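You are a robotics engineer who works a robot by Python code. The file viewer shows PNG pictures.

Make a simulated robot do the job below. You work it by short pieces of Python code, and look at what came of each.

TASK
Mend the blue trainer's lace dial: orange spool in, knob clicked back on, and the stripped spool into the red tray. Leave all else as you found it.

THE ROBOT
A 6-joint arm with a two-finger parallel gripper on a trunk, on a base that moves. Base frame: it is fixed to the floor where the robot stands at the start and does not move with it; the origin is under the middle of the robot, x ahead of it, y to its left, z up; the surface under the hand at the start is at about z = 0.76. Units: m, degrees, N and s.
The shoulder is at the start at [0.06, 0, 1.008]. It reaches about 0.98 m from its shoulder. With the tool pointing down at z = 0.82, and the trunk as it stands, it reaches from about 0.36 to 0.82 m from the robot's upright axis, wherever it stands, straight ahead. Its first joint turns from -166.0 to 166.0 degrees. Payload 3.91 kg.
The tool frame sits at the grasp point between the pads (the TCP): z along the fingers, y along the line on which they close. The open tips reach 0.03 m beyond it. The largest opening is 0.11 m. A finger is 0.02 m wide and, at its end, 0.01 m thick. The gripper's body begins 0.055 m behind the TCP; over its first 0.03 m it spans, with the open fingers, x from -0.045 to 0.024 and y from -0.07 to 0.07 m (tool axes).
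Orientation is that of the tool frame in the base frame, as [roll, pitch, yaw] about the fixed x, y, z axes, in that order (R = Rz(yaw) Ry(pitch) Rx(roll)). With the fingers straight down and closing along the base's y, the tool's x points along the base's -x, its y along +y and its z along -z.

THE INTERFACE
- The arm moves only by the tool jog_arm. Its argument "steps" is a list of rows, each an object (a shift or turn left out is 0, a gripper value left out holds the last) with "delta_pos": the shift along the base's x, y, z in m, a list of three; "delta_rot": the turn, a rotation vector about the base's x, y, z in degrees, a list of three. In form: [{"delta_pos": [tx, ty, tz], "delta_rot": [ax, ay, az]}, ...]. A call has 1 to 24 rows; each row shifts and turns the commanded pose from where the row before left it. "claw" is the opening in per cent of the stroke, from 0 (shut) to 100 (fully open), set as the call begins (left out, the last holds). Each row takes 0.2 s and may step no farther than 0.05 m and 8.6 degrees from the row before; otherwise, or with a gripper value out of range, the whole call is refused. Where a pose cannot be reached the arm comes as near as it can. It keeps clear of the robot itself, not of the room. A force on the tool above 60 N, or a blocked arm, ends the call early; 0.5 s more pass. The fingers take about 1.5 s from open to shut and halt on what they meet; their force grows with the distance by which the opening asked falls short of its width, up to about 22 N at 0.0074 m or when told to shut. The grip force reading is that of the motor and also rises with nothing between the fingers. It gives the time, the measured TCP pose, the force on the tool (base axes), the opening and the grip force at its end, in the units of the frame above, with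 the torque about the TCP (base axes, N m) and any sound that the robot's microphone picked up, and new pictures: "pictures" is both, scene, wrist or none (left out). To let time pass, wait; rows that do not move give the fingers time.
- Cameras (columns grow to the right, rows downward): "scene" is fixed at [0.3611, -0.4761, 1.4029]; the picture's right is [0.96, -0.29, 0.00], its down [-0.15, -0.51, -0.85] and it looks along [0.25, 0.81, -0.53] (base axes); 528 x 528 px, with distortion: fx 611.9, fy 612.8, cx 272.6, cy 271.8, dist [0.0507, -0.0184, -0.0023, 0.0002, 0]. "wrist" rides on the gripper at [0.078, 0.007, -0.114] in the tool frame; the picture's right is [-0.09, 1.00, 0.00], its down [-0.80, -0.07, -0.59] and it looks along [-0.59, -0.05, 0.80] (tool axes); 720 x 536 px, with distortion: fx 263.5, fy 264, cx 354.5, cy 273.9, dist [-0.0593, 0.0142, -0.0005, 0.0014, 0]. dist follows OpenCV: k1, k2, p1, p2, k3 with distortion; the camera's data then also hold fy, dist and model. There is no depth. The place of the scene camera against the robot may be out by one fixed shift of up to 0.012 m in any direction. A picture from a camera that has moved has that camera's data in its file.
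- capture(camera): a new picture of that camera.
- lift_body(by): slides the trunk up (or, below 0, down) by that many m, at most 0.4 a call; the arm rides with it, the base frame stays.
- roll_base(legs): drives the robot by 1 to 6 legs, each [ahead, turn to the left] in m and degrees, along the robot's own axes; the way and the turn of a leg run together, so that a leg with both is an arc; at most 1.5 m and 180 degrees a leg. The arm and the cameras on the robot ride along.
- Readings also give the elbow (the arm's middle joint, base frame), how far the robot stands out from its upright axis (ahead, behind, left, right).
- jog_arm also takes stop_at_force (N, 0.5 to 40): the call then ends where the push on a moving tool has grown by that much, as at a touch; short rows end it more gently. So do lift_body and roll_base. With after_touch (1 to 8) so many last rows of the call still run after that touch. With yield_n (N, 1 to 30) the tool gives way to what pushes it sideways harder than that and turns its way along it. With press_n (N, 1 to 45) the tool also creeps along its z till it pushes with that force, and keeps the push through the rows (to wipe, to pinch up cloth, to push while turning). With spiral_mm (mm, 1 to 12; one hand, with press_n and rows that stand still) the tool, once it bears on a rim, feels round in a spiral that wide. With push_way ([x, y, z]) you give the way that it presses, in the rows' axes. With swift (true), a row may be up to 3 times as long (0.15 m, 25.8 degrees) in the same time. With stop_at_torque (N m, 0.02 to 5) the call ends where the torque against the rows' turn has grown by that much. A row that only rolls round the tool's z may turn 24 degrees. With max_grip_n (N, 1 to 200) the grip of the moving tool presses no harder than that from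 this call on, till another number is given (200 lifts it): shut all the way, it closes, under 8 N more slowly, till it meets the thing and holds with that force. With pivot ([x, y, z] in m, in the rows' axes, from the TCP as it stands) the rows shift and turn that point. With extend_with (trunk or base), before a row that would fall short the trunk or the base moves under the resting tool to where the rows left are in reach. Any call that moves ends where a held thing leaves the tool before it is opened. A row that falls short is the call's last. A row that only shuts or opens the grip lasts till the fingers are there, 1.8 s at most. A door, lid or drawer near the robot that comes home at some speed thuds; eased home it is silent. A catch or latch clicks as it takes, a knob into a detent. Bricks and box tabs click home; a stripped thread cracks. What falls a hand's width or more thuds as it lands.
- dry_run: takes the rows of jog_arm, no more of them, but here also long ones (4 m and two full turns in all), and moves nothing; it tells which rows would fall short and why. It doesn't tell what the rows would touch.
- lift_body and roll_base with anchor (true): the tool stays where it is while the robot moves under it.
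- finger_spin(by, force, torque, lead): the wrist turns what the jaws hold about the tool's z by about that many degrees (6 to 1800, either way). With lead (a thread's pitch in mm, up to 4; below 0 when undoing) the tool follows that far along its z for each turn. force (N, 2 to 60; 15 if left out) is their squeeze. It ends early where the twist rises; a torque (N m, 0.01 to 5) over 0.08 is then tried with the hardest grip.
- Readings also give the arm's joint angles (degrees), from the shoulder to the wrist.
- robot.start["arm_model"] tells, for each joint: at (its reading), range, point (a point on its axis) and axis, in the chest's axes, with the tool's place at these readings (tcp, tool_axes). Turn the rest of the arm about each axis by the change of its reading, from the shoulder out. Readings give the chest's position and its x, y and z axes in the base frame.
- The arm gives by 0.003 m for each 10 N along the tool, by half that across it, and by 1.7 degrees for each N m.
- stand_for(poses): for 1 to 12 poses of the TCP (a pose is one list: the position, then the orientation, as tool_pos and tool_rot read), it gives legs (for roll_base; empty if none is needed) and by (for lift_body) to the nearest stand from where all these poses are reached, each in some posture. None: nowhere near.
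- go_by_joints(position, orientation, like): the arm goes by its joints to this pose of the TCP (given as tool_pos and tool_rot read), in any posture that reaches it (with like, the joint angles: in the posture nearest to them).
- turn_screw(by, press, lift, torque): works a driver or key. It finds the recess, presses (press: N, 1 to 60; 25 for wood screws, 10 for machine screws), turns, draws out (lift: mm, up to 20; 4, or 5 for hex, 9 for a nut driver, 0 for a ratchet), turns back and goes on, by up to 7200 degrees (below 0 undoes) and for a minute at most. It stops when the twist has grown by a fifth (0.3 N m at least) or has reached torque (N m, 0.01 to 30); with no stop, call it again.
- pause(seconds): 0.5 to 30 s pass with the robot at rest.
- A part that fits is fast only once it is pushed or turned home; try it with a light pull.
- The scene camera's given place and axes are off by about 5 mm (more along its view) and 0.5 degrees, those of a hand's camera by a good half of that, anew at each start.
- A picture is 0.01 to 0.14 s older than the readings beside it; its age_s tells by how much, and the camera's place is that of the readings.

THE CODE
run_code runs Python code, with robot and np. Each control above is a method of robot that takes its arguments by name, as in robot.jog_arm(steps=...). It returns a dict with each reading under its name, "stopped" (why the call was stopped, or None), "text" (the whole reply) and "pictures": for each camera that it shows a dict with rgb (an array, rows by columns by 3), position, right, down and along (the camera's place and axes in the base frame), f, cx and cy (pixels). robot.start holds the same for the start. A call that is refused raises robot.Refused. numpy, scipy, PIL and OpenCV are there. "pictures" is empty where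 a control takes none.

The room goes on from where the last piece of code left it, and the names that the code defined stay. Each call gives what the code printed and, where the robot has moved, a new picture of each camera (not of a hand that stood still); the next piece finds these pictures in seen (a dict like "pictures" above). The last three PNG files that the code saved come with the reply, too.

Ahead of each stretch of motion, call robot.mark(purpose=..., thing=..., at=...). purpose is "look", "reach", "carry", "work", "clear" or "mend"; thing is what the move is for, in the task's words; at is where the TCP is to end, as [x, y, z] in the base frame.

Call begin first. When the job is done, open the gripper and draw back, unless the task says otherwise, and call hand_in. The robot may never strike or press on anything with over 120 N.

Request:
begin()

```text
The code runs in /workdir/runs/start0.
time_s: 0.0
tool_pos: [0.4037, 0.2412, 1.0895]
tool_rot: [180.0, 0.0, -180.0]
force: [0.0, 0.4, 0.3]
moment: [-0.01, 0.01, -0.01]
grip_width: 0.1097
grip_force: 0.1
joint angles: [-35.1, 3.8, 0.0, 109.2, 0.0, 66.9, 35.1]
elbow: [0.1128, 0.0347, 1.4017]
trunk travel left (down, up): [-0.433, 0.177]
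robot x, y, heading: [0.0001, 0.0025, -0.2]
stands out: [0.458, 0.26, 0.311, 0.263]
chest position: [-0.0004, -0.0004, 1.0077]
chest axes: [[1.0, -0.0001, -0.0001], [0.0001, 1.0, 0.0], [0.0001, 0.0, 1.0]]
at 0 s; pictures: scene, wrist
```

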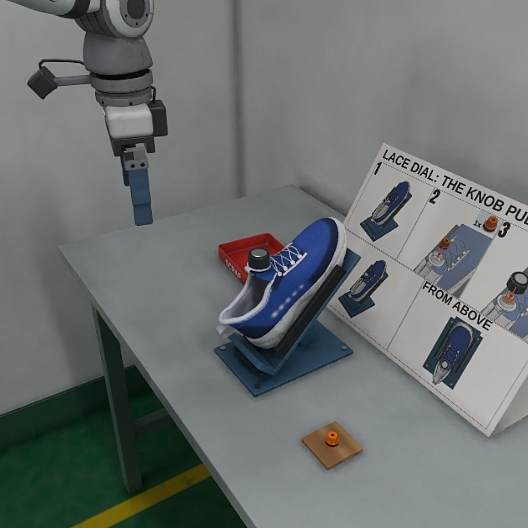

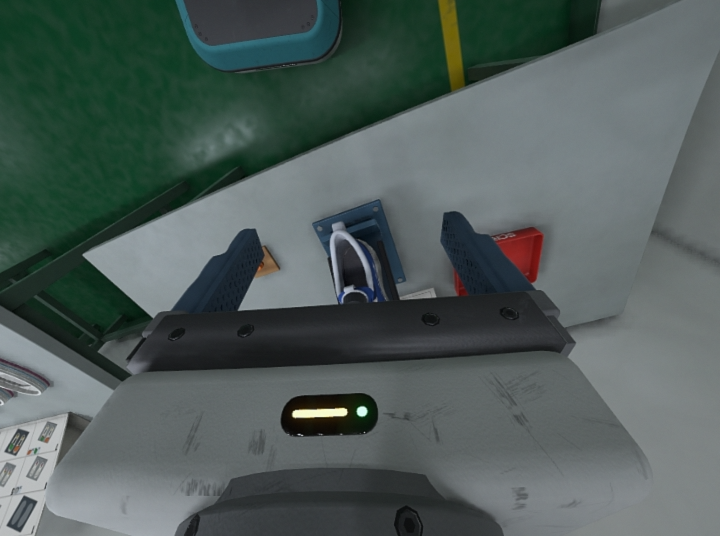

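```python
from PIL import Image
import cv2
print(robot.start.keys())
for k,v in robot.start.items():
    if k not in('pictures',): print(k,v)
P=robot.start['pictures']
for c in P:
    print(c,{k:v for k,v in P[c].items() if k!='rgb'})
def crop(p,box,s,name):
    im=Image.fromarray(p['rgb'] if isinstance(p,dict) else p).crop(box)
    im=im.resize((int(im.width*s),int(im.height*s)),Image.BICUBIC); im.save(name)
crop(P['scene'],(320,130,528,440),4,'a.png')
crop(P['scene'],(200,200,380,410),5,'b.png')
crop(P['wrist'],(240,180,560,320),4,'c.png')
```

```text
dict_keys(['stopped', 'text', 'time_s', 'tool_pos', 'tool_rot', 'force', 'moment', 'grip_width', 'grip_force', 'joint angles', 'elbow', 'trunk travel left (down, up)', 'robot x, y, heading', 'stands out', 'chest position', 'chest axes', 'pictures', 'arm_model'])
stopped None
text time_s: 0.0
tool_pos: [0.4037, 0.2412, 1.0895]
tool_rot: [180.0, 0.0, -180.0]
force: [0.0, 0.4, 0.3]
moment: [-0.01, 0.01, -0.01]
grip_width: 0.1097
grip_force: 0.1
joint angles: [-35.1, 3.8, 0.0, 109.2, 0.0, 66.9, 35.1]
elbow: [0.1128, 0.0347, 1.4017]
trunk travel left (down, up): [-0.433, 0.177]
robot x, y, heading: [0.0001, 0.0025, -0.2]
stands out: [0.458, 0.26, 0.311, 0.263]
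chest position: [-0.0004, -0.0004, 1.0077]
chest axes: [[1.0, -0.0001, -0.0001], [0.0001, 1.0, 0.0], [0.0001, 0.0, 1.0]]
time_s 0.0
tool_pos [0.4037, 0.2412, 1.0895]
tool_rot [180.0, 0.0, -180.0]
force [0.0, 0.4, 0.3]
moment [-0.01, 0.01, -0.01]
grip_width 0.1097
grip_force 0.1
joint angles [-35.1, 3.8, 0.0, 109.2, 0.0, 66.9, 35.1]
elbow [0.1128, 0.0347, 1.4017]
trunk travel left (down, up) [-0.433, 0.177]
robot x, y, heading [0.0001, 0.0025, -0.2]
stands out [0.458, 0.26, 0.311, 0.263]
chest position [-0.0004, -0.0004, 1.0077]
chest axes [[1.0, -0.0001, -0.0001], [0.0001, 1.0, 0.0], [0.0001, 0.0, 1.0]]
arm_model {'at': [-35.08, 3.83, 0.0, 109.24, 0.0, 66.93, 35.08], 'range': [[-164.0, 164.0], [-84.0, 118.0], [0.0, 0.0], [2.0, 147.0], [-164.0, 164.0], [-115.0, 115.0], [-172.0, 172.0]], 'point': [[0.06, 0.0, -0.1598], [0.0599, 0.0, 0.0002], [0.0665, 0.0046, 0.1199], [0.1127, 0.037, 0.3967], [0.2139, 0.1081, 0.3851], [0.4034, 0.2412, 0.2866], [0.4034, 0.2412, 0.2166]], 'axis': [[0.0001, 0.0, -1.0], [-0.5748, 0.8183, 0.0], [0.0, 0.0, 0.0], [-0.5748, 0.8183, 0.0], [0.7529, 0.5288, -0.3918], [-0.5748, 0.8183, 0.0], [0.0, 0.0, -1.0]], 'slides': [False, False, False, False, False, False, False], 'tcp': [0.4034, 0.2412, 0.0816], 'tool_axes': [[-1.0, -0.0001, 0.0], [-0.0001, 1.0, 0.0], [0.0, 0.0, -1.0]]}
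scene {'position': array([ 0.3611, -0.4761,  1.4029]), 'right': array([ 0.9563, -0.2922,  0.    ]), 'down': array([-0.1548, -0.5066, -0.8482]), 'along': array([ 0.2479,  0.8112, -0.5297]), 'f': 611.9, 'cx': 272.6, 'cy': 271.8, 'fy': 612.8, 'dist': array([ 0.0507, -0.0184, -0.0023,  0.0002,  0.    ]), 'model': 'radial', 'age_s': 0.06}
wrist {'position': array([0.3236, 0.2478, 1.2023]), 'right': array([ 0.0891,  0.996 , -0.0013]), 'down': array([ 0.8017, -0.071 ,  0.5935]), 'along': array([ 0.591 , -0.0539, -0.8048]), 'f': 263.5, 'cx': 354.5, 'cy': 273.9, 'fy': 264.0, 'dist': array([-0.0593,  0.0142, -0.0005,  0.0014,  0.    ]), 'model': 'radial', 'age_s': 0.017}
at 0 s; pictures: a.png, b.png, c.png
```

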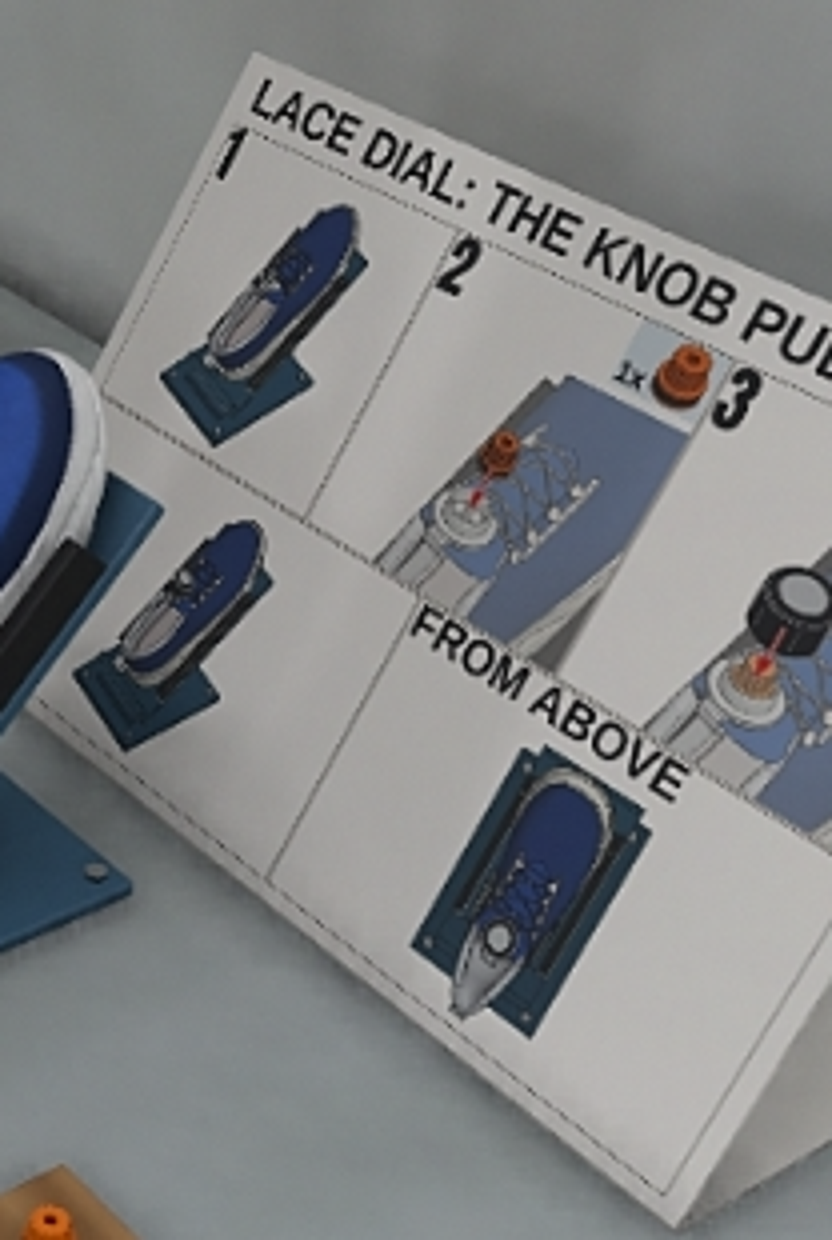

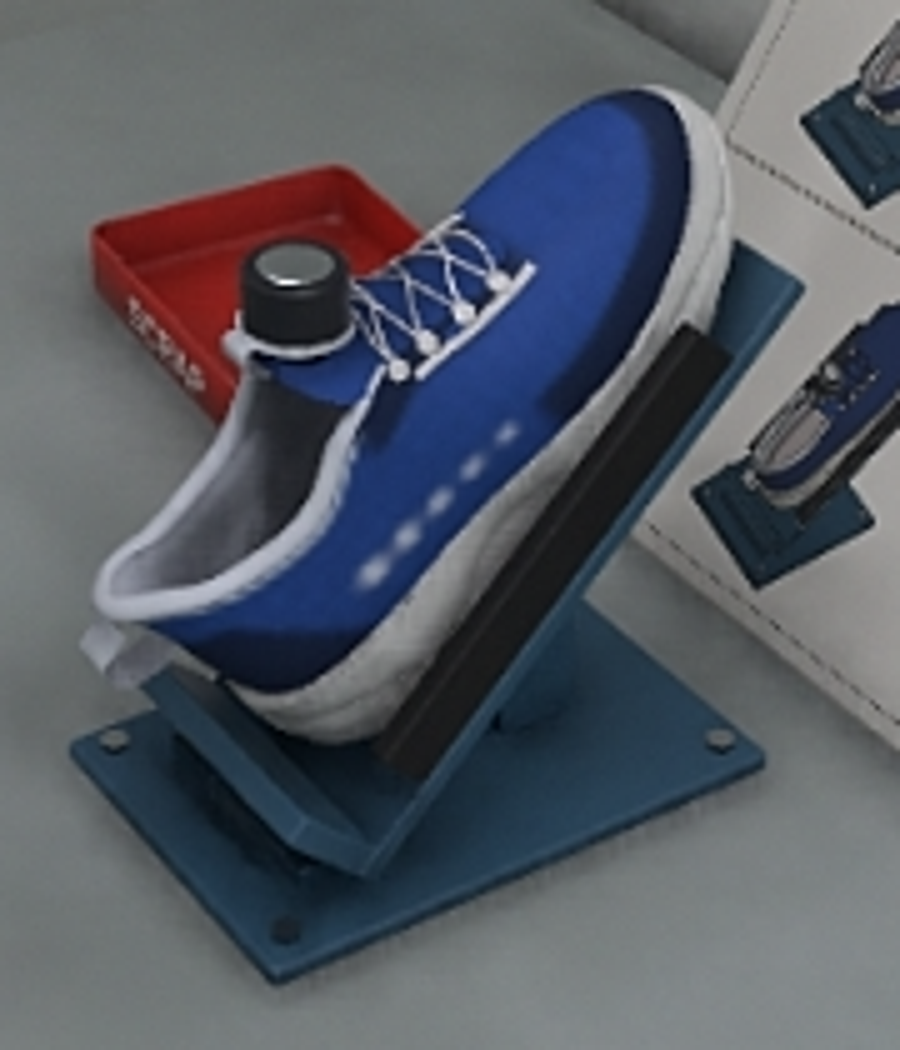

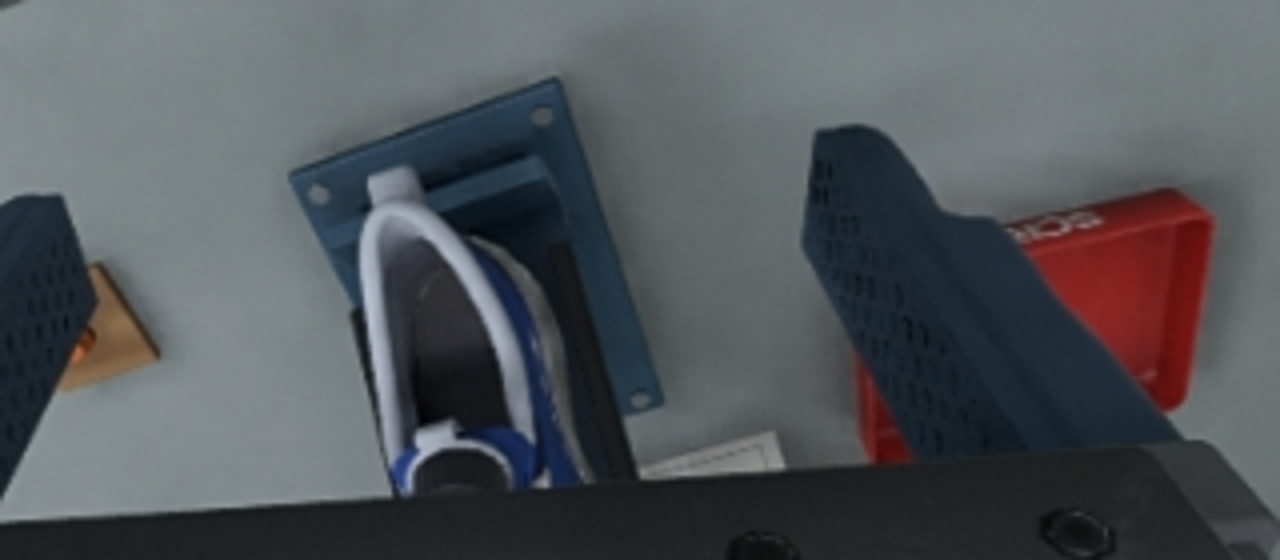

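```python
from scipy.spatial.transform import Rotation as Rot
def Kof(p): return np.array([[p['f'],0,p['cx']],[0,p.get('fy',p['f']),p['cy']],[0,0,1.]])
def Rof(p): return np.array([p['right'],p['down'],p['along']])
def ray(p,uv):
    n=cv2.undistortPointsIter(np.array([[uv]],float),Kof(p),np.array(p['dist'],float),None,None,(3,100,1e-10))[0,0]
    d=Rof(p).T@np.array([n[0],n[1],1]); return np.array(p['position']),d/np.linalg.norm(d)
def onz(p,uv,z):
    o,d=ray(p,uv); return o+d*(z-o[2])/d[2]
def proj(p,X):
    X=np.atleast_2d(X).astype(float); Xc=(X-p['position'])@Rof(p).T
    return cv2.projectPoints(Xc,np.zeros(3),np.zeros(3),Kof(p),np.array(p['dist'],float))[0][:,0]
def tri(*obs):
    A=np.zeros((3,3));b=np.zeros(3);rs=[]
    for p,uv in obs:
        o,d=ray(p,uv);M=np.eye(3)-np.outer(d,d);A+=M;b+=M@o;rs.append((o,M))
    X=np.linalg.solve(A,b); return X,[round(float(np.linalg.norm(M@(X-o))),4) for o,M in rs]
np.set_printoptions(precision=4,suppress=True)
S0,W0=P['scene'],P['wrist']
def sb(x,y): return (200+x/5-.5,200+y/5-.5)
def wc(x,y): return (240+x/4-.5,180+y/4-.5)
print('bolt L-near',tri((S0,sb(116,740)),(W0,wc(541,117))))
print('bolt R-near',tri((S0,sb(286,929)),(W0,wc(318,193))))
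print('corner R-near',tri((S0,sb(277,972)),(W0,wc(291,177))))
print('corner L-near',tri((S0,sb(72,748)),(W0,wc(556,79))))
print('tray corner',tri((S0,sb(95,228)),(W0,wc(1210,212))))
print('board corner',tri((S0,(335,421)),(W0,wc(160,355))))
print('knob',tri((S0,sb(296,330)),(W0,wc(460,485))))
for z in(0.76,0.77,0.78,0.79): print(z,onz(S0,(332.5,435),z),onz(S0,sb(720,740),z),onz(S0,sb(286,929),z),onz(S0,sb(116,740),z))
for z in(0.92,0.94,0.96,0.98):print(onz(S0,sb(294,263),z))
for uv in [(58,246),(293,185),(253,527),(489,436),(326,308)]: print(uv,onz(S0,uv,0.76))
ims=[robot.capture(camera='scene')['pictures']['scene']['rgb'].astype(float) for i in range(8)]
Sav=np.mean(ims,0).astype(np.uint8)
crop(Sav,(235,235,295,295),16,'a.png')
crop(Sav,(298,412,368,474),14,'b.png')
crop(W0,(0,380,120,536),6,'c.png')
```

```text
bolt L-near (array([0.5016, 0.266 , 0.7908]), [0.005, 0.005])
bolt R-near (array([0.529 , 0.1682, 0.7896]), [0.0057, 0.0057])
corner R-near (array([0.5228, 0.1568, 0.7847]), [0.0058, 0.0058])
corner L-near (array([0.4884, 0.2732, 0.7851]), [0.0053, 0.0053])
tray corner (array([0.5598, 0.5496, 0.8102]), [0.0061, 0.0061])
board corner (array([0.613 , 0.0743, 0.783 ]), [0.0068, 0.0068])
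knob (array([0.5532, 0.228 , 0.9541]), [0.004, 0.004])
0.76 [0.6166 0.0756 0.76  ] [0.7051 0.2483 0.76  ] [0.5431 0.2026 0.76  ] [0.5139 0.3066 0.76  ]
0.77 [0.6126 0.067  0.77  ] [0.6998 0.237  0.77  ] [0.5403 0.1921 0.77  ] [0.5116 0.2944 0.77  ]
0.78 [0.6087 0.0585 0.78  ] [0.6944 0.2257 0.78  ] [0.5374 0.1815 0.78  ] [0.5092 0.2823 0.78  ]
0.79 [0.6047 0.0499 0.79  ] [0.6891 0.2145 0.79  ] [0.5346 0.171  0.79  ] [0.5068 0.2701 0.79  ]
[0.5827 0.3258 0.92  ]
[0.5735 0.2925 0.94  ]
[0.5643 0.2593 0.96  ]
[0.5551 0.2261 0.98  ]
(58, 246) [0.2583 0.7385 0.76  ]
(293, 185) [0.8343 0.8936 0.76  ]
(253, 527) [ 0.473  -0.0305  0.76  ]
(489, 436) [0.8224 0.0122 0.76  ]
(326, 308) [0.7183 0.3619 0.76  ]
at 0 s; pictures: a.png, b.png, c.png
```

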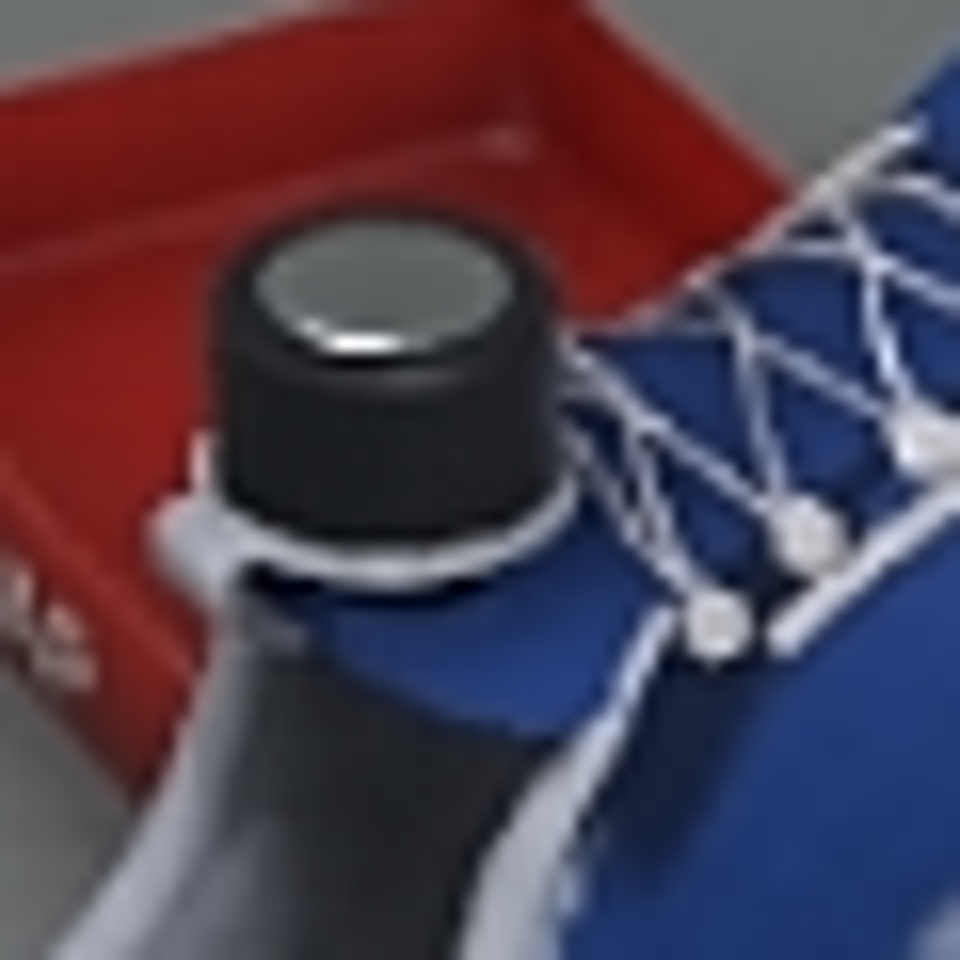

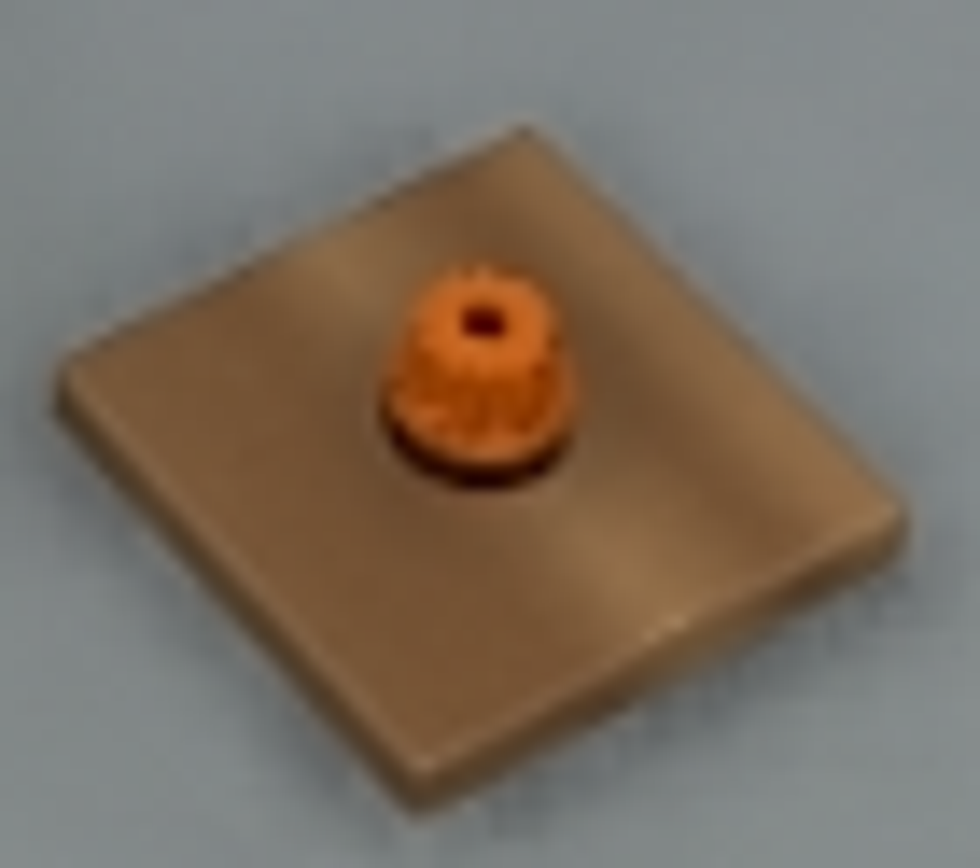

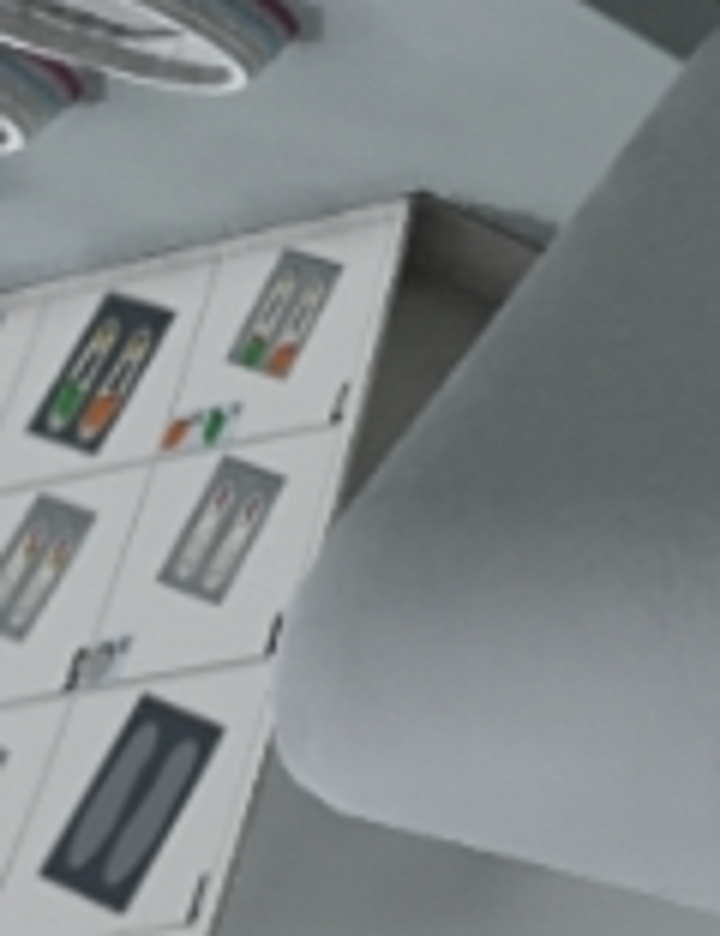

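```python
LOG=[]
last=robot.start
def Rt(r): return Rot.from_euler('xyz',r['tool_rot'],degrees=True)
def Rdown(yaw): return Rot.from_euler('xyz',[180,0,180+yaw],degrees=True)
def show(r):
    print({k:r.get(k) for k in('time_s','tool_pos','tool_rot','force','moment','grip_width','grip_force','stopped')})
    for l in r['text'].split('\n'):
        if l.split(':')[0] not in('time_s','tool_pos','tool_rot','force','moment','grip_width','grip_force','joint angles','elbow','trunk travel left (down, up)','robot x, y, heading','stands out','chest position','chest axes'): print('  ',l)
def jog(steps,**kw):
    global last
    r=robot.jog_arm(steps=steps,**kw); last=r; LOG.append(r); show(r); return r
def rows_to(pts,R1=None,v=0.03,n=None,blend=0.03):
    p0=np.array(last['tool_pos']); pts=[p0]+[np.array(p,float) for p in pts]
    path=[pts[0]]
    for i in range(1,len(pts)-1):
        a,b,c=pts[i-1:i+2]; la=np.linalg.norm(b-a); lc=np.linalg.norm(c-b)
        s=b+(a-b)/la*min(blend,la/2); e=b+(c-b)/lc*min(blend,lc/2)
        for t in np.linspace(0,1,12): path.append((1-t)**2*s+2*t*(1-t)*b+t*t*e)
    path.append(pts[-1]); path=np.array(path)
    s=np.r_[0,np.cumsum(np.linalg.norm(np.diff(path,axis=0),axis=1))]
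    rv=np.zeros(3) if R1 is None else (R1*Rt(last).inv()).as_rotvec(degrees=True)
    if n is None: n=int(min(24,max(2,np.ceil(s[-1]/v*1.3),np.ceil(np.linalg.norm(rv)/5))))
    w=np.minimum(1,np.minimum(np.arange(n)+.7,n-np.arange(n)-.3)/min(3,n/2)); u=np.r_[0,np.cumsum(w)]/w.sum()
    q=np.array([np.interp(u*s[-1],s,path[:,k]) for k in range(3)]).T
    return [{'delta_pos':(q[i+1]-q[i]).tolist(),'delta_rot':(rv*(u[i+1]-u[i])).tolist()} for i in range(n)]
YAW=15.7; RD=Rdown(YAW)
robot.mark(purpose='reach',thing='knob',at=[0.553,0.228,0.99])
r1=jog(rows_to([[0.52,0.229,1.065]],RD),claw=50,pictures='both')
crop(r1['pictures']['wrist'],(240,120,480,320),4.5,'a.png')
```

```text
{'time_s': 1.7, 'tool_pos': [0.521, 0.2286, 1.0641], 'tool_rot': [-179.9, -0.3, -164.4], 'force': [0.0, -1.2, -0.6], 'moment': [-0.01, 0.0, 0.03], 'grip_width': 0.0552, 'grip_force': 0.0, 'stopped': None}
   joints allow a turn about the tool's z of: [160.0, -180.0]
at 2 s; pictures: scene, wrist, a.png
```

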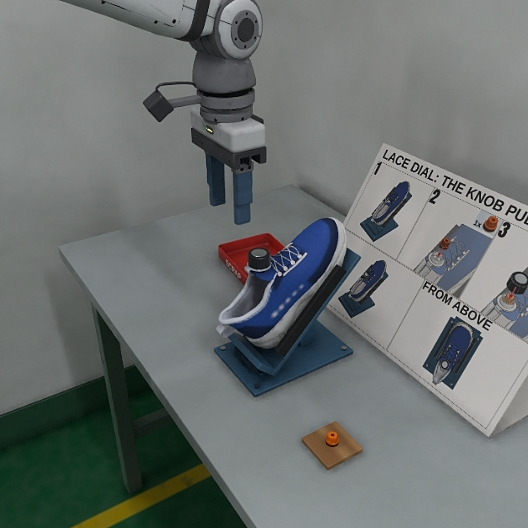

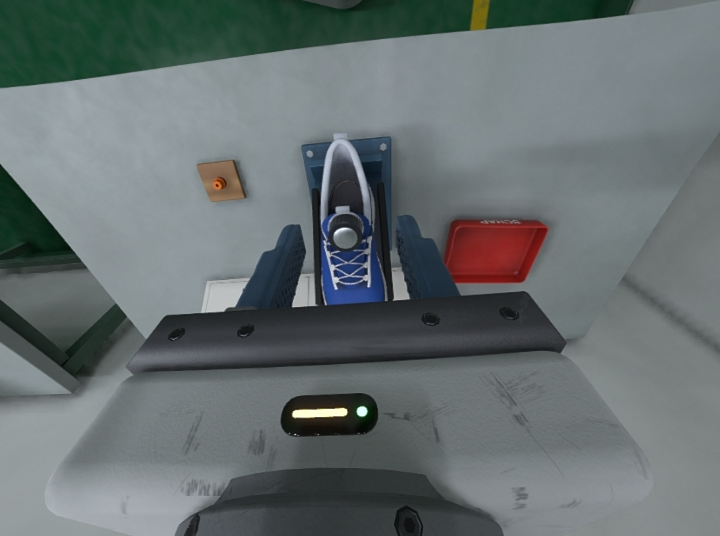

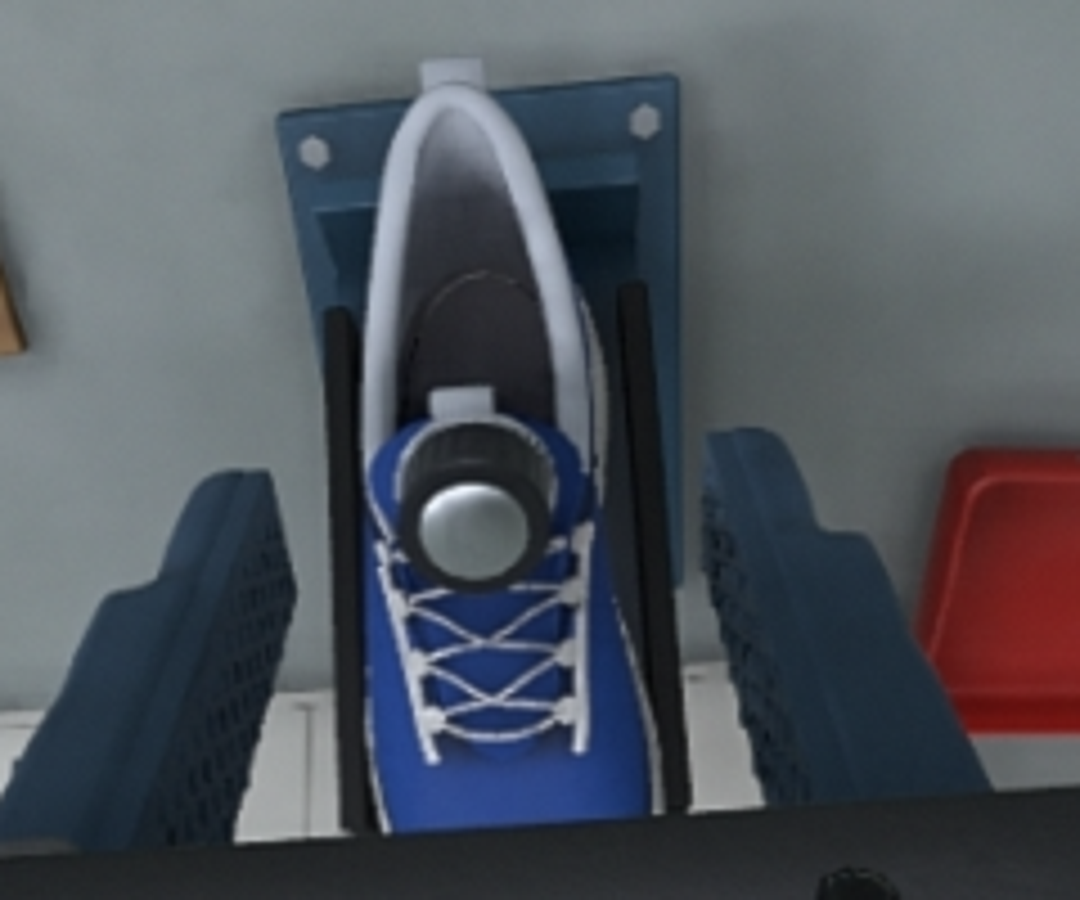

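```python
def avg(cam,n=6):
    ps=[robot.capture(camera=cam)['pictures'][cam] for i in range(n)]
    p=dict(ps[-1]); p['rgb']=np.mean([q['rgb'].astype(float) for q in ps],0).round().astype(np.uint8)
    p['allpos']=np.array([q['position'] for q in ps]); p['tp']=np.array(last['tool_pos']);p['tr']=last['tool_rot'];p['gw']=last['grip_width']; return p
c=robot.capture(camera='wrist'); print(c['text'])
W1=avg('wrist');S1=avg('scene'); print(W1['allpos'])
for r,p in((robot.start,W0),(r1,r1['pictures']['wrist']),(r1,W1)):
    print(Rt(r).inv().apply(p['position']-r['tool_pos']),Rt(r).inv().apply(Rof(p)).ravel())
def gcrop(p,box,s,name,marks=(),gam=1.0,step=10,lines=()):
    a=p['rgb'][box[1]:box[3],box[0]:box[2]]
    a=(255*(a/255.)**gam).astype(np.uint8)
    im=cv2.resize(a,None,fx=s,fy=s,interpolation=cv2.INTER_CUBIC)
    f=lambda u,v:(int(round((u-box[0]+.5)*s-.5)),int(round((v-box[1]+.5)*s-.5)))
    for u in range(-(-box[0]//step)*step,box[2],step):
        x,_=f(u,0); cv2.line(im,(x,0),(x,8),(255,255,0),1); cv2.putText(im,str(u),(x-12,20),0,.4,(255,255,0))
    for v in range(-(-box[1]//step)*step,box[3],step):
        _,y=f(0,v); cv2.line(im,(0,y),(8,y),(255,255,0),1); cv2.putText(im,str(v),(10,y+4),0,.4,(255,255,0))
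    for m in marks: cv2.circle(im,f(*m),2,(0,255,0),-1)
    for L in lines: cv2.polylines(im,[np.array([f(*m) for m in L],np.int32)],False,(0,255,0),1,cv2.LINE_AA)
    Image.fromarray(im).save(name)
def w1(x,y): return (240+x/4.5-.5,120+y/4.5-.5)
kt=(235+385/16-.5,235+286/16-.5)
print('knob top',tri((S0,kt),(W1,w1(474,531))))
print('boltL',tri((W0,wc(541,117)),(W1,w1(645,121))),tri((S0,sb(116,740)),(W1,w1(645,121))))
print('boltR',tri((W0,wc(318,193)),(W1,w1(314,152))),tri((S0,sb(286,929)),(W1,w1(314,152))))
gcrop(W1,(270,195,430,275),8,'a.png',gam=.7)
gcrop(S1,(185,130,285,280),8,'b.png',gam=.7)
gcrop(W1,(190,150,255,210),14,'c.png')
```

```text
taken
[[0.4433 0.2143 1.1781]
 [0.4433 0.2143 1.1781]
 [0.4433 0.2143 1.1781]
 [0.4433 0.2143 1.1781]
 [0.4433 0.2143 1.1781]
 [0.4433 0.2143 1.1781]]
[ 0.0801  0.0066 -0.1128] [-0.0891  0.996   0.0013 -0.8017 -0.071  -0.5935 -0.591  -0.0539  0.8048]
[ 0.0793  0.0069 -0.1136] [-0.087   0.9962 -0.0024 -0.8011 -0.0714 -0.5943 -0.5922 -0.0498  0.8043]
[ 0.0793  0.0069 -0.1136] [-0.087   0.9962 -0.0024 -0.8011 -0.0714 -0.5943 -0.5922 -0.0498  0.8043]
knob top (array([0.5534, 0.2262, 0.9782]), [0.0024, 0.0024])
boltL (array([0.5079, 0.2673, 0.764 ]), [0.001, 0.001]) (array([0.5045, 0.2642, 0.7947]), [0.0011, 0.0011])
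boltR (array([0.5383, 0.1624, 0.7577]), [0.0008, 0.0008]) (array([0.5321, 0.1674, 0.7931]), [0.0016, 0.0016])
at 2 s; pictures: a.png, b.png, c.png
```

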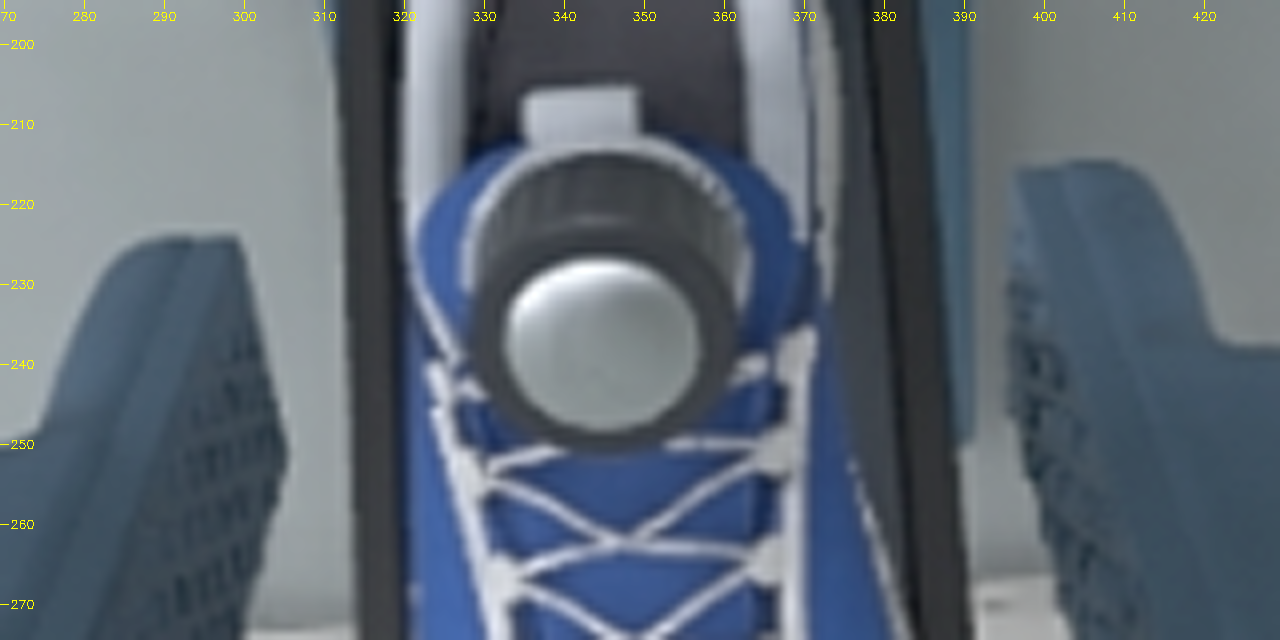

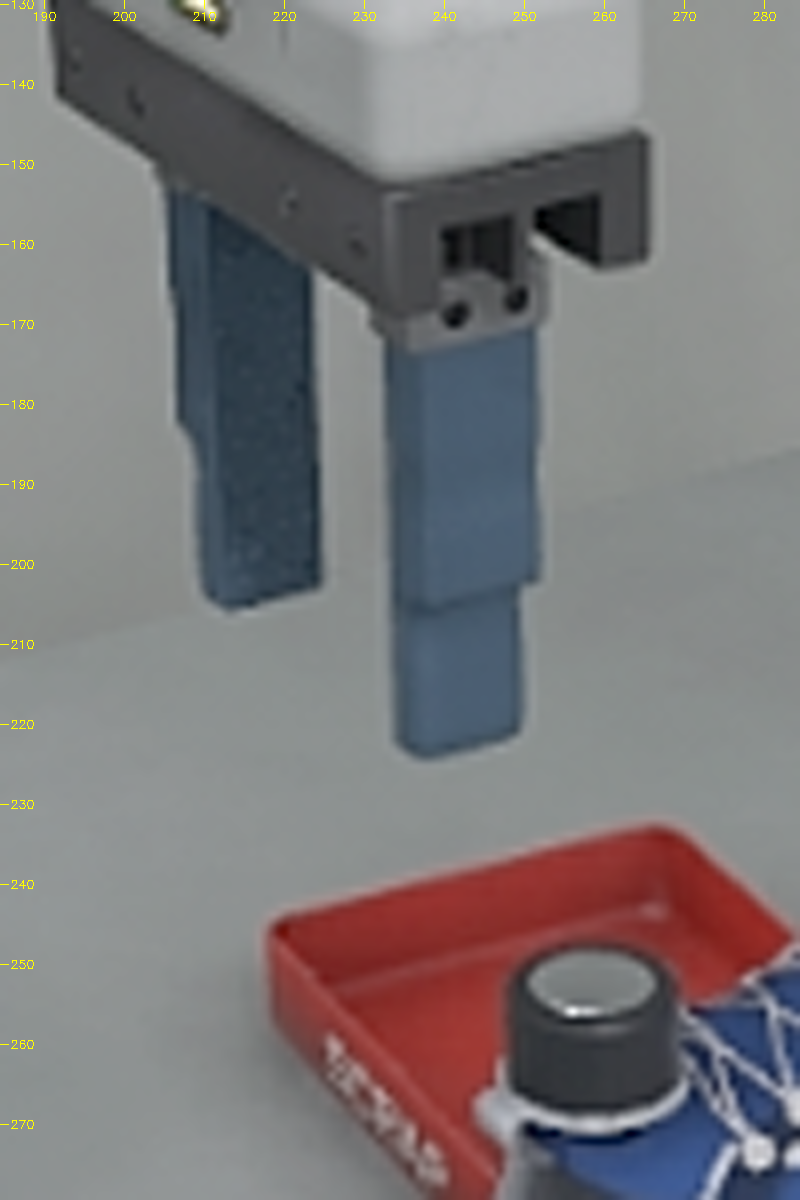

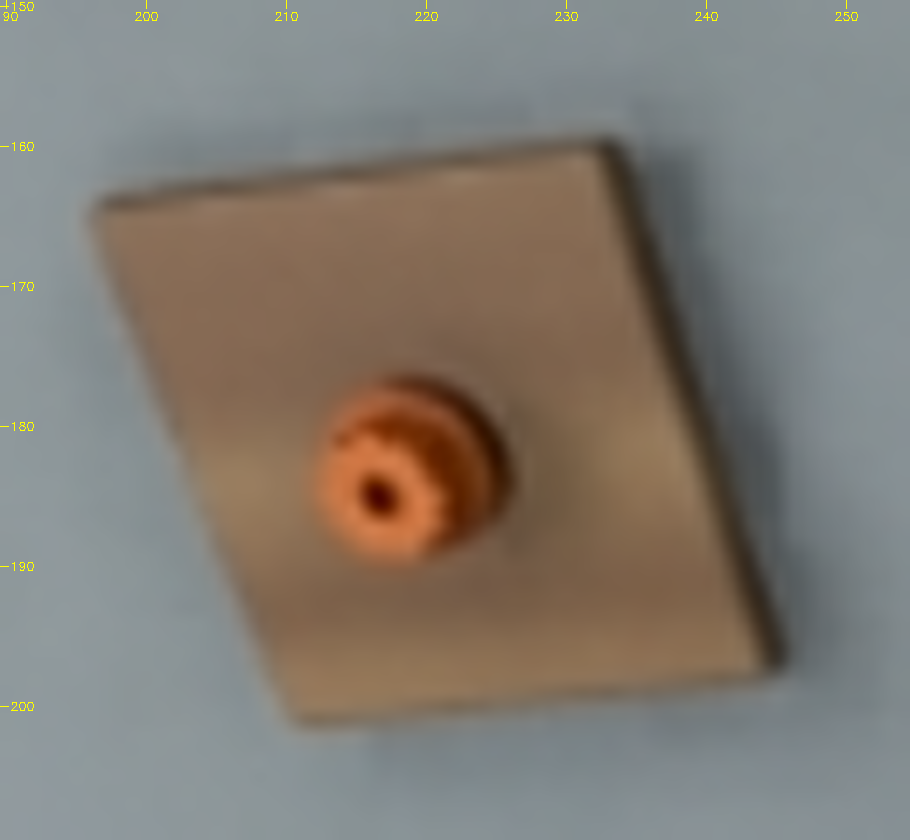

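```python
def tool2w(p,X): return Rot.from_euler('xyz',p['tr'],degrees=True).apply(X)+p['tp']
for p in (W0,S0): p['tp']=np.array(robot.start['tool_pos']);p['tr']=robot.start['tool_rot'];p['gw']=robot.start['grip_width']
S0=dict(S0);S0['rgb']=Sav
def tips(g): return np.array([[.01,-g/2,.03],[-.01,-g/2,.03],[.01,g/2,.03],[-.01,g/2,.03]])
for p in (W0,W1,S0,S1): print(proj(p,tool2w(p,tips(p['gw']))).ravel())
gcrop(S0,(100,130,180,240),9,'a.png',proj(S0,tool2w(S0,tips(S0['gw']))),gam=.7)
gcrop(W0,(230,190,480,290),6,'b.png',proj(W0,tool2w(W0,tips(W0['gw']))),gam=.7)
gcrop(W1,(290,125,560,290),5,'c.png',proj(W1,tool2w(W1,tips(W1['gw']))),gam=.7)
```

```text
[264.9614 234.2398 273.6401 261.4129 447.1585 219.4315 443.548  248.6168]
[306.91   228.4075 312.8194 256.3149 398.9123 220.9036 398.5677 249.8077]
[135.5919 230.0057 152.6073 227.7279 126.2607 192.5943 141.5132 190.8054]
[236.07   229.6221 249.5323 225.7616 215.6378 213.2764 228.6965 209.7837]
at 2 s; pictures: a.png, b.png, c.png
```

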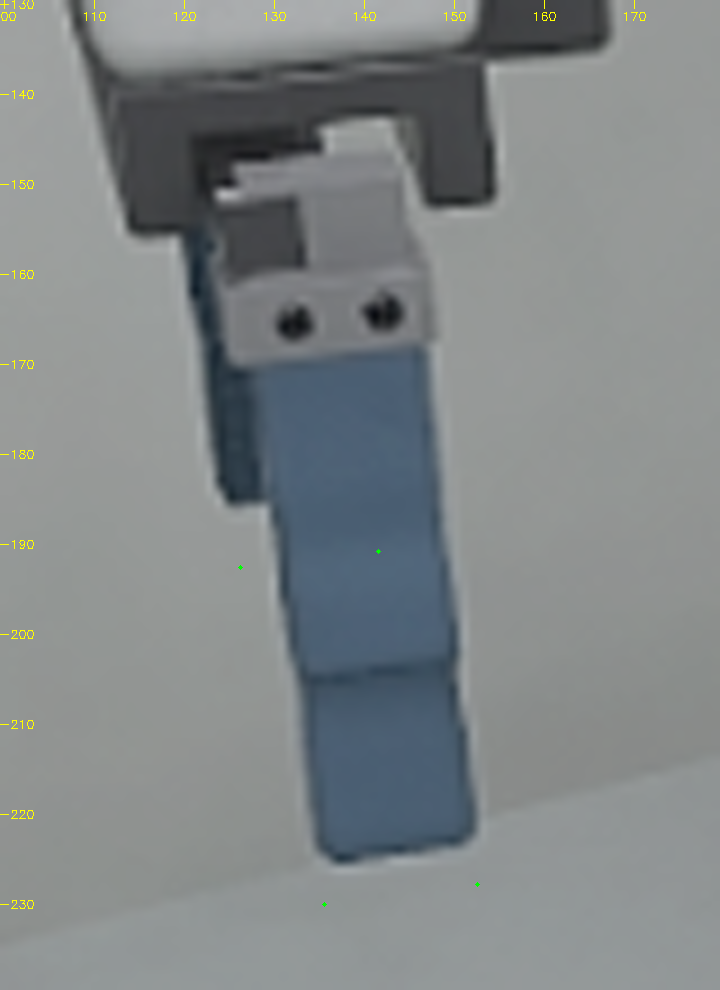

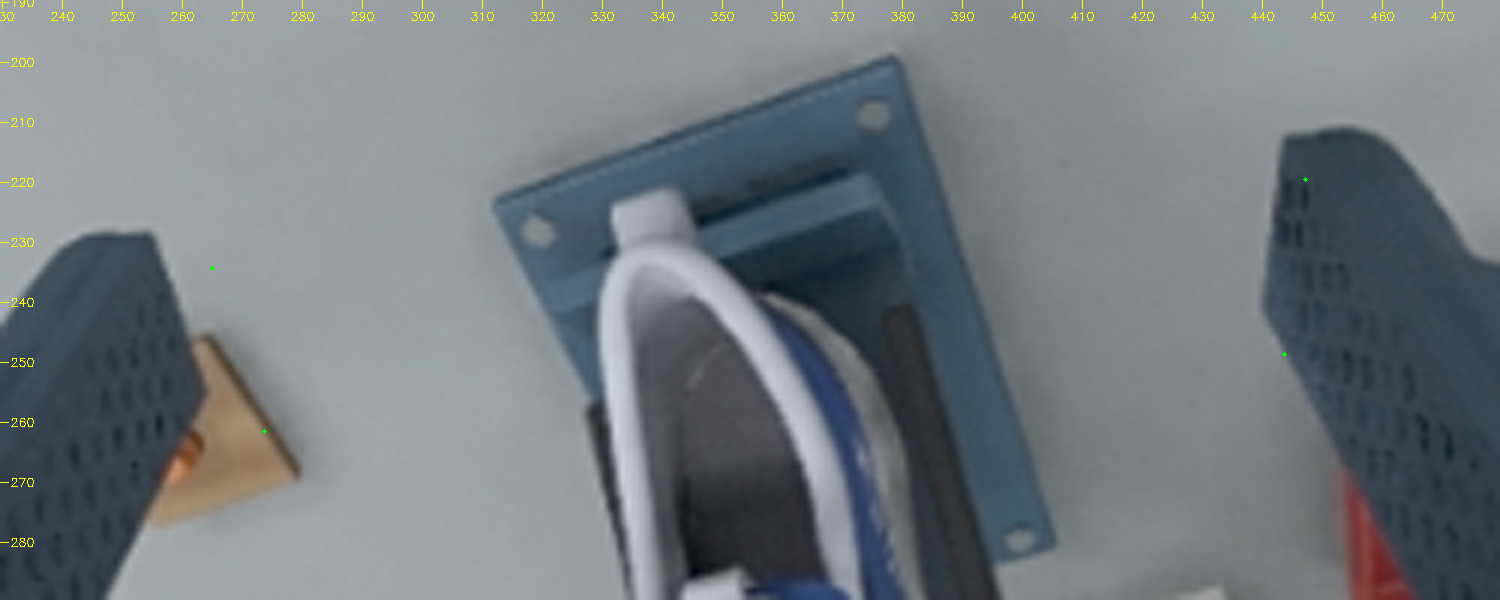

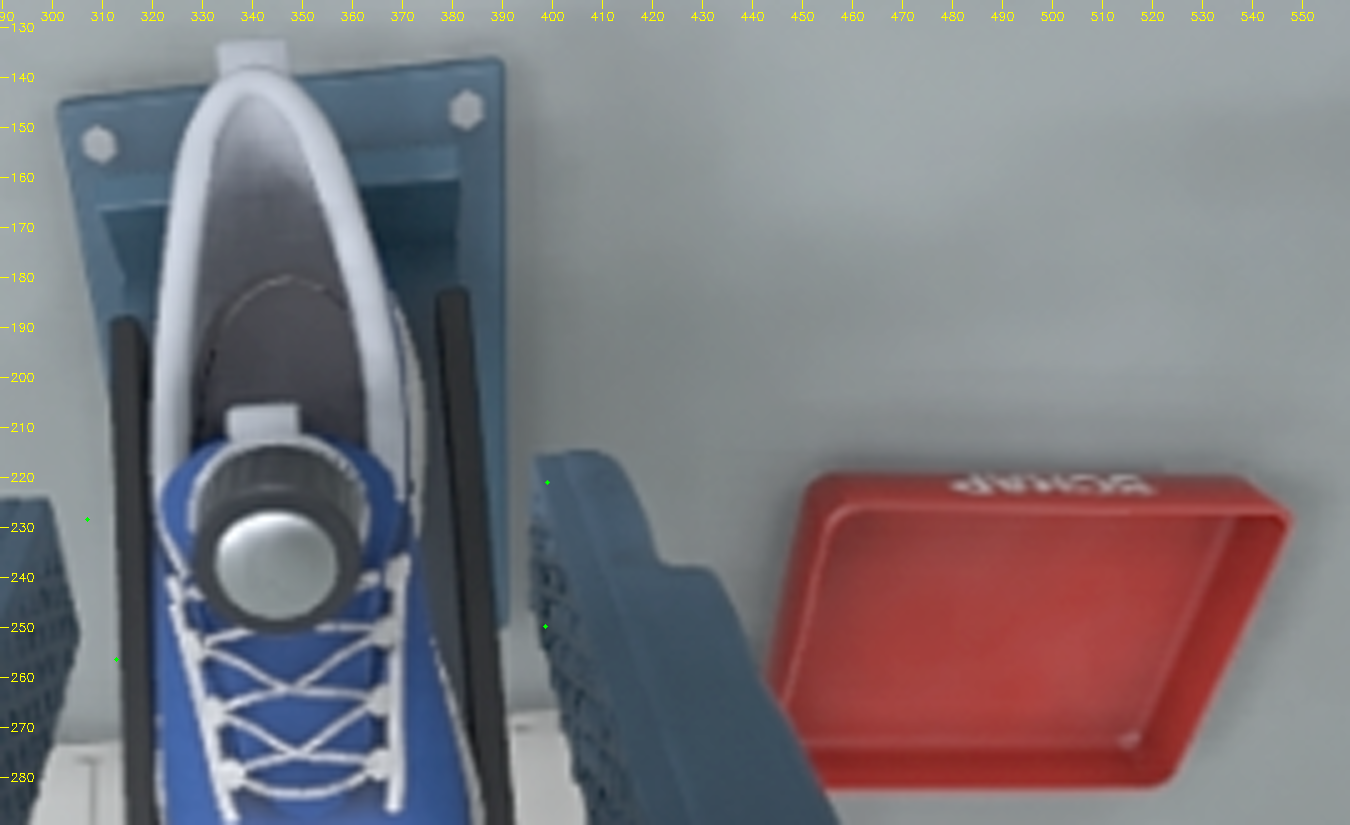

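```python
from scipy.optimize import least_squares
MP=np.array([0.0795,0.0068,-0.1134]); MR=Rot.from_matrix(np.array([[-0.088,0.9961,-0.0005],[-0.8014,-0.0712,-0.5939],[-0.5916,-0.0519,0.8046]]).T) # cam->tool
V={'0':W0,'1':W1}
WOBS=[('0','boltL',(375.2,208.7)),('0','boltR',(319.5,228.0)),('1','boltL',(382.8,146.4)),('1','boltR',(309.4,153.4)),
 ('1','knob',(344.8,237.5)),('1','sp',(216.5,185.0)),('1','b1',(196,164.6)),('1','b2',(232.5,160.2)),('1','b3',(244.3,198)),('1','b4',(210.7,201.5)),
 ('0','b2',(264,245.8)),('0','b3',(278.7,269.2)),('1','cR',(301,145.3)),('1','cL',(390,136.7)),('0','cR',(312,223.5)),('0','cL',(379,199.3))]
def s14(x,y): return (298+x/14-.5,412+y/14-.5)
SOBS=[('boltL',sb(116,739)),('boltR',sb(286,928)),('knob',kt),('sp',s14(483,322)),('b1',s14(417,778)),('b2',s14(55,372)),('b3',s14(527,124)),('b4',s14(908,512)),('cR',sb(277,972)),('cL',sb(70,748))]
WT=[(.1097,0,(255,228.5)),(.1097,1,(264,255.5)),(.1097,2,(443.7,212)),(.1097,3,(440,241.5)),(.0552,0,(299.3,224)),(.0552,1,(305.5,251.5)),(.0552,2,(396.3,215.7)),(.0552,3,(395.5,244.5))]
ST=[('1',2,(212.3,205.9)),('1',3,(224.9,202.7)),('0',2,(124.3,185.8))]
def BA(verbose=True):
    names=sorted({o[1] for o in WOBS}); vs=list(V)
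    X0=[]
    for n in names:
        ob=[(V[v],uv) for v,m,uv in WOBS if m==n]+[(S0,uv) for m,uv in SOBS if m==n]
        X0.append(tri(*ob)[0])
    def unpack(x):
        mp=MP+x[0:3]; mr=Rot.from_rotvec(x[3:6])*MR
        sc=dict(S0); sc['position']=S0['position']+x[6:9]; M=Rot.from_rotvec(x[9:12]).apply(Rof(S0)); sc['right'],sc['down'],sc['along']=M
        cams={};tools={}
        for i,v in enumerate(vs):
            p=V[v]; e=x[15+6*i:21+6*i]
            R=Rot.from_rotvec(e[3:])*Rot.from_euler('xyz',p['tr'],degrees=True); t=p['tp']+e[:3]; tools[v]=(R,t)
            c=dict(p); c['position']=t+R.apply(mp); c['right'],c['down'],c['along']=(R*mr).as_matrix().T; cams[v]=c
        tc=dict(W1); tc['position']=mp; tc['right'],tc['down'],tc['along']=mr.as_matrix().T
        return sc,cams,tools,tc,dict(zip(names,x[15+6*len(vs):].reshape(-1,3)))
    def tp_(g,x):
        g=g+x[12];w=.01+x[13];z=.03+x[14]; return np.array([[w,-g/2,z],[-w,-g/2,z],[w,g/2,z],[-w,g/2,z]])
    def res(x):
        sc,cams,tools,tc,X=unpack(x); r=[]
        for v,n,uv in WOBS: r+=list((proj(cams[v],X[n])[0]-uv)/.4)
        for n,uv in SOBS:
            if n in X: r+=list((proj(sc,X[n])[0]-uv)/.4)
        for g,i,uv in WT: r+=list((proj(tc,tp_(g,x)[i])[0]-uv)/.7)
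        for v,i,uv in ST: r+=list((proj(sc,tools[v][0].apply(tp_(V[v]['gw'],x)[i])+tools[v][1])[0]-uv)/.5)
        r+=list(x[:3]/.003)+list(x[3:6]/.005)+list(x[6:9]/.009)+list(x[9:12]/.009)+[x[12]/.003,x[13]/.0005,x[14]/.0007]
        for i,v in enumerate(vs):
            e=x[15+6*i:21+6*i]; r+=list(e[:3]/.0005)+list(e[3:]/.003)
            R,t=tools[v]; r+=list((t+R.apply(MP)-V[v]['position'])/.0005)+list((R*MR*Rot.from_matrix(Rof(V[v]))).as_rotvec()/.002)
        return np.array(r)
    x0=np.r_[np.zeros(15+6*len(vs)),np.ravel(X0)]
    s=least_squares(res,x0,x_scale=.001); sd=np.sqrt(np.diag(np.linalg.inv(s.jac.T@s.jac)))
    out=unpack(s.x)
    if verbose:
        print('cost',2*s.cost,'dof',len(s.fun)-len(x0),'max',np.abs(s.fun).max(),np.abs(s.fun).argmax()); print(s.x[:15]); print(sd[:15])
        for n,q in zip(names,sd[15+6*len(vs):].reshape(-1,3)): print(n,out[4][n],q)
    return out
SC,CAM,TOOL,TC,X=BA()
```

```text
cost 19.376722026444344 dof 56 max 1.285469882462965 81
[-0.0037  0.0026  0.001  -0.0035 -0.0046 -0.0008 -0.0034 -0.0116 -0.0012
 -0.0034  0.0017 -0.0065  0.002  -0.0003 -0.0001]
[0.0008 0.0007 0.0013 0.0037 0.0035 0.0028 0.0038 0.005  0.005  0.006
 0.0039 0.004  0.0008 0.0002 0.0007]
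b1 [0.5839 0.0016 0.7686] [0.0017 0.0018 0.0027]
b2 [0.5684 0.0573 0.7684] [0.0015 0.0015 0.0026]
b3 [0.6239 0.0725 0.7699] [0.0017 0.0016 0.0027]
b4 [0.6401 0.017  0.7686] [0.0019 0.0018 0.0028]
boltL [0.5105 0.2718 0.7729] [0.0013 0.0013 0.0026]
boltR [0.5384 0.1704 0.7731] [0.0013 0.0012 0.0025]
cL [0.497  0.2795 0.7665] [0.0012 0.0013 0.0027]
cR [0.531  0.1572 0.769 ] [0.0013 0.0013 0.0025]
knob [0.5612 0.231  0.9638] [0.0009 0.0007 0.0014]
sp [0.604  0.037  0.7849] [0.0017 0.0017 0.0026]
at 2 s; pictures: none, as the robot has not moved
```

```python
robot.mark(purpose='reach',thing='knob',at=[0.5612,0.231,0.979])
r2=jog(rows_to([[0.5612,0.231,1.03],[0.5612,0.231,1.004]],RD,v=0.02),pictures='none')
W2=avg('wrist');S2=avg('scene')
print(Rt(r2).inv().apply(W2['position']-r2['tool_pos']),Rt(r2).inv().apply(Rof(W2)).ravel())
gcrop(W2,(285,165,415,265),9,'a.png',gam=.7)
gcrop(S2,(225,205,295,290),11,'b.png',gam=.7)
gcrop(W2,(150,90,420,220),5,'c.png',gam=.7)
```

```text
{'time_s': 3.2, 'tool_pos': [0.5598, 0.2319, 1.0028], 'tool_rot': [179.9, 0.4, -164.3], 'force': [-0.2, -0.7, -0.1], 'moment': [-0.02, 0.01, -0.04], 'grip_width': 0.0552, 'grip_force': 0.1, 'stopped': None}
   joints allow a turn about the tool's z of: [160.0, -180.0]
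[ 0.0805  0.0064 -0.1142] [-0.0882  0.9961 -0.     -0.8011 -0.0709 -0.5942 -0.592  -0.0524  0.8043]
at 3 s; pictures: scene, wrist, a.png, b.png, c.png
```

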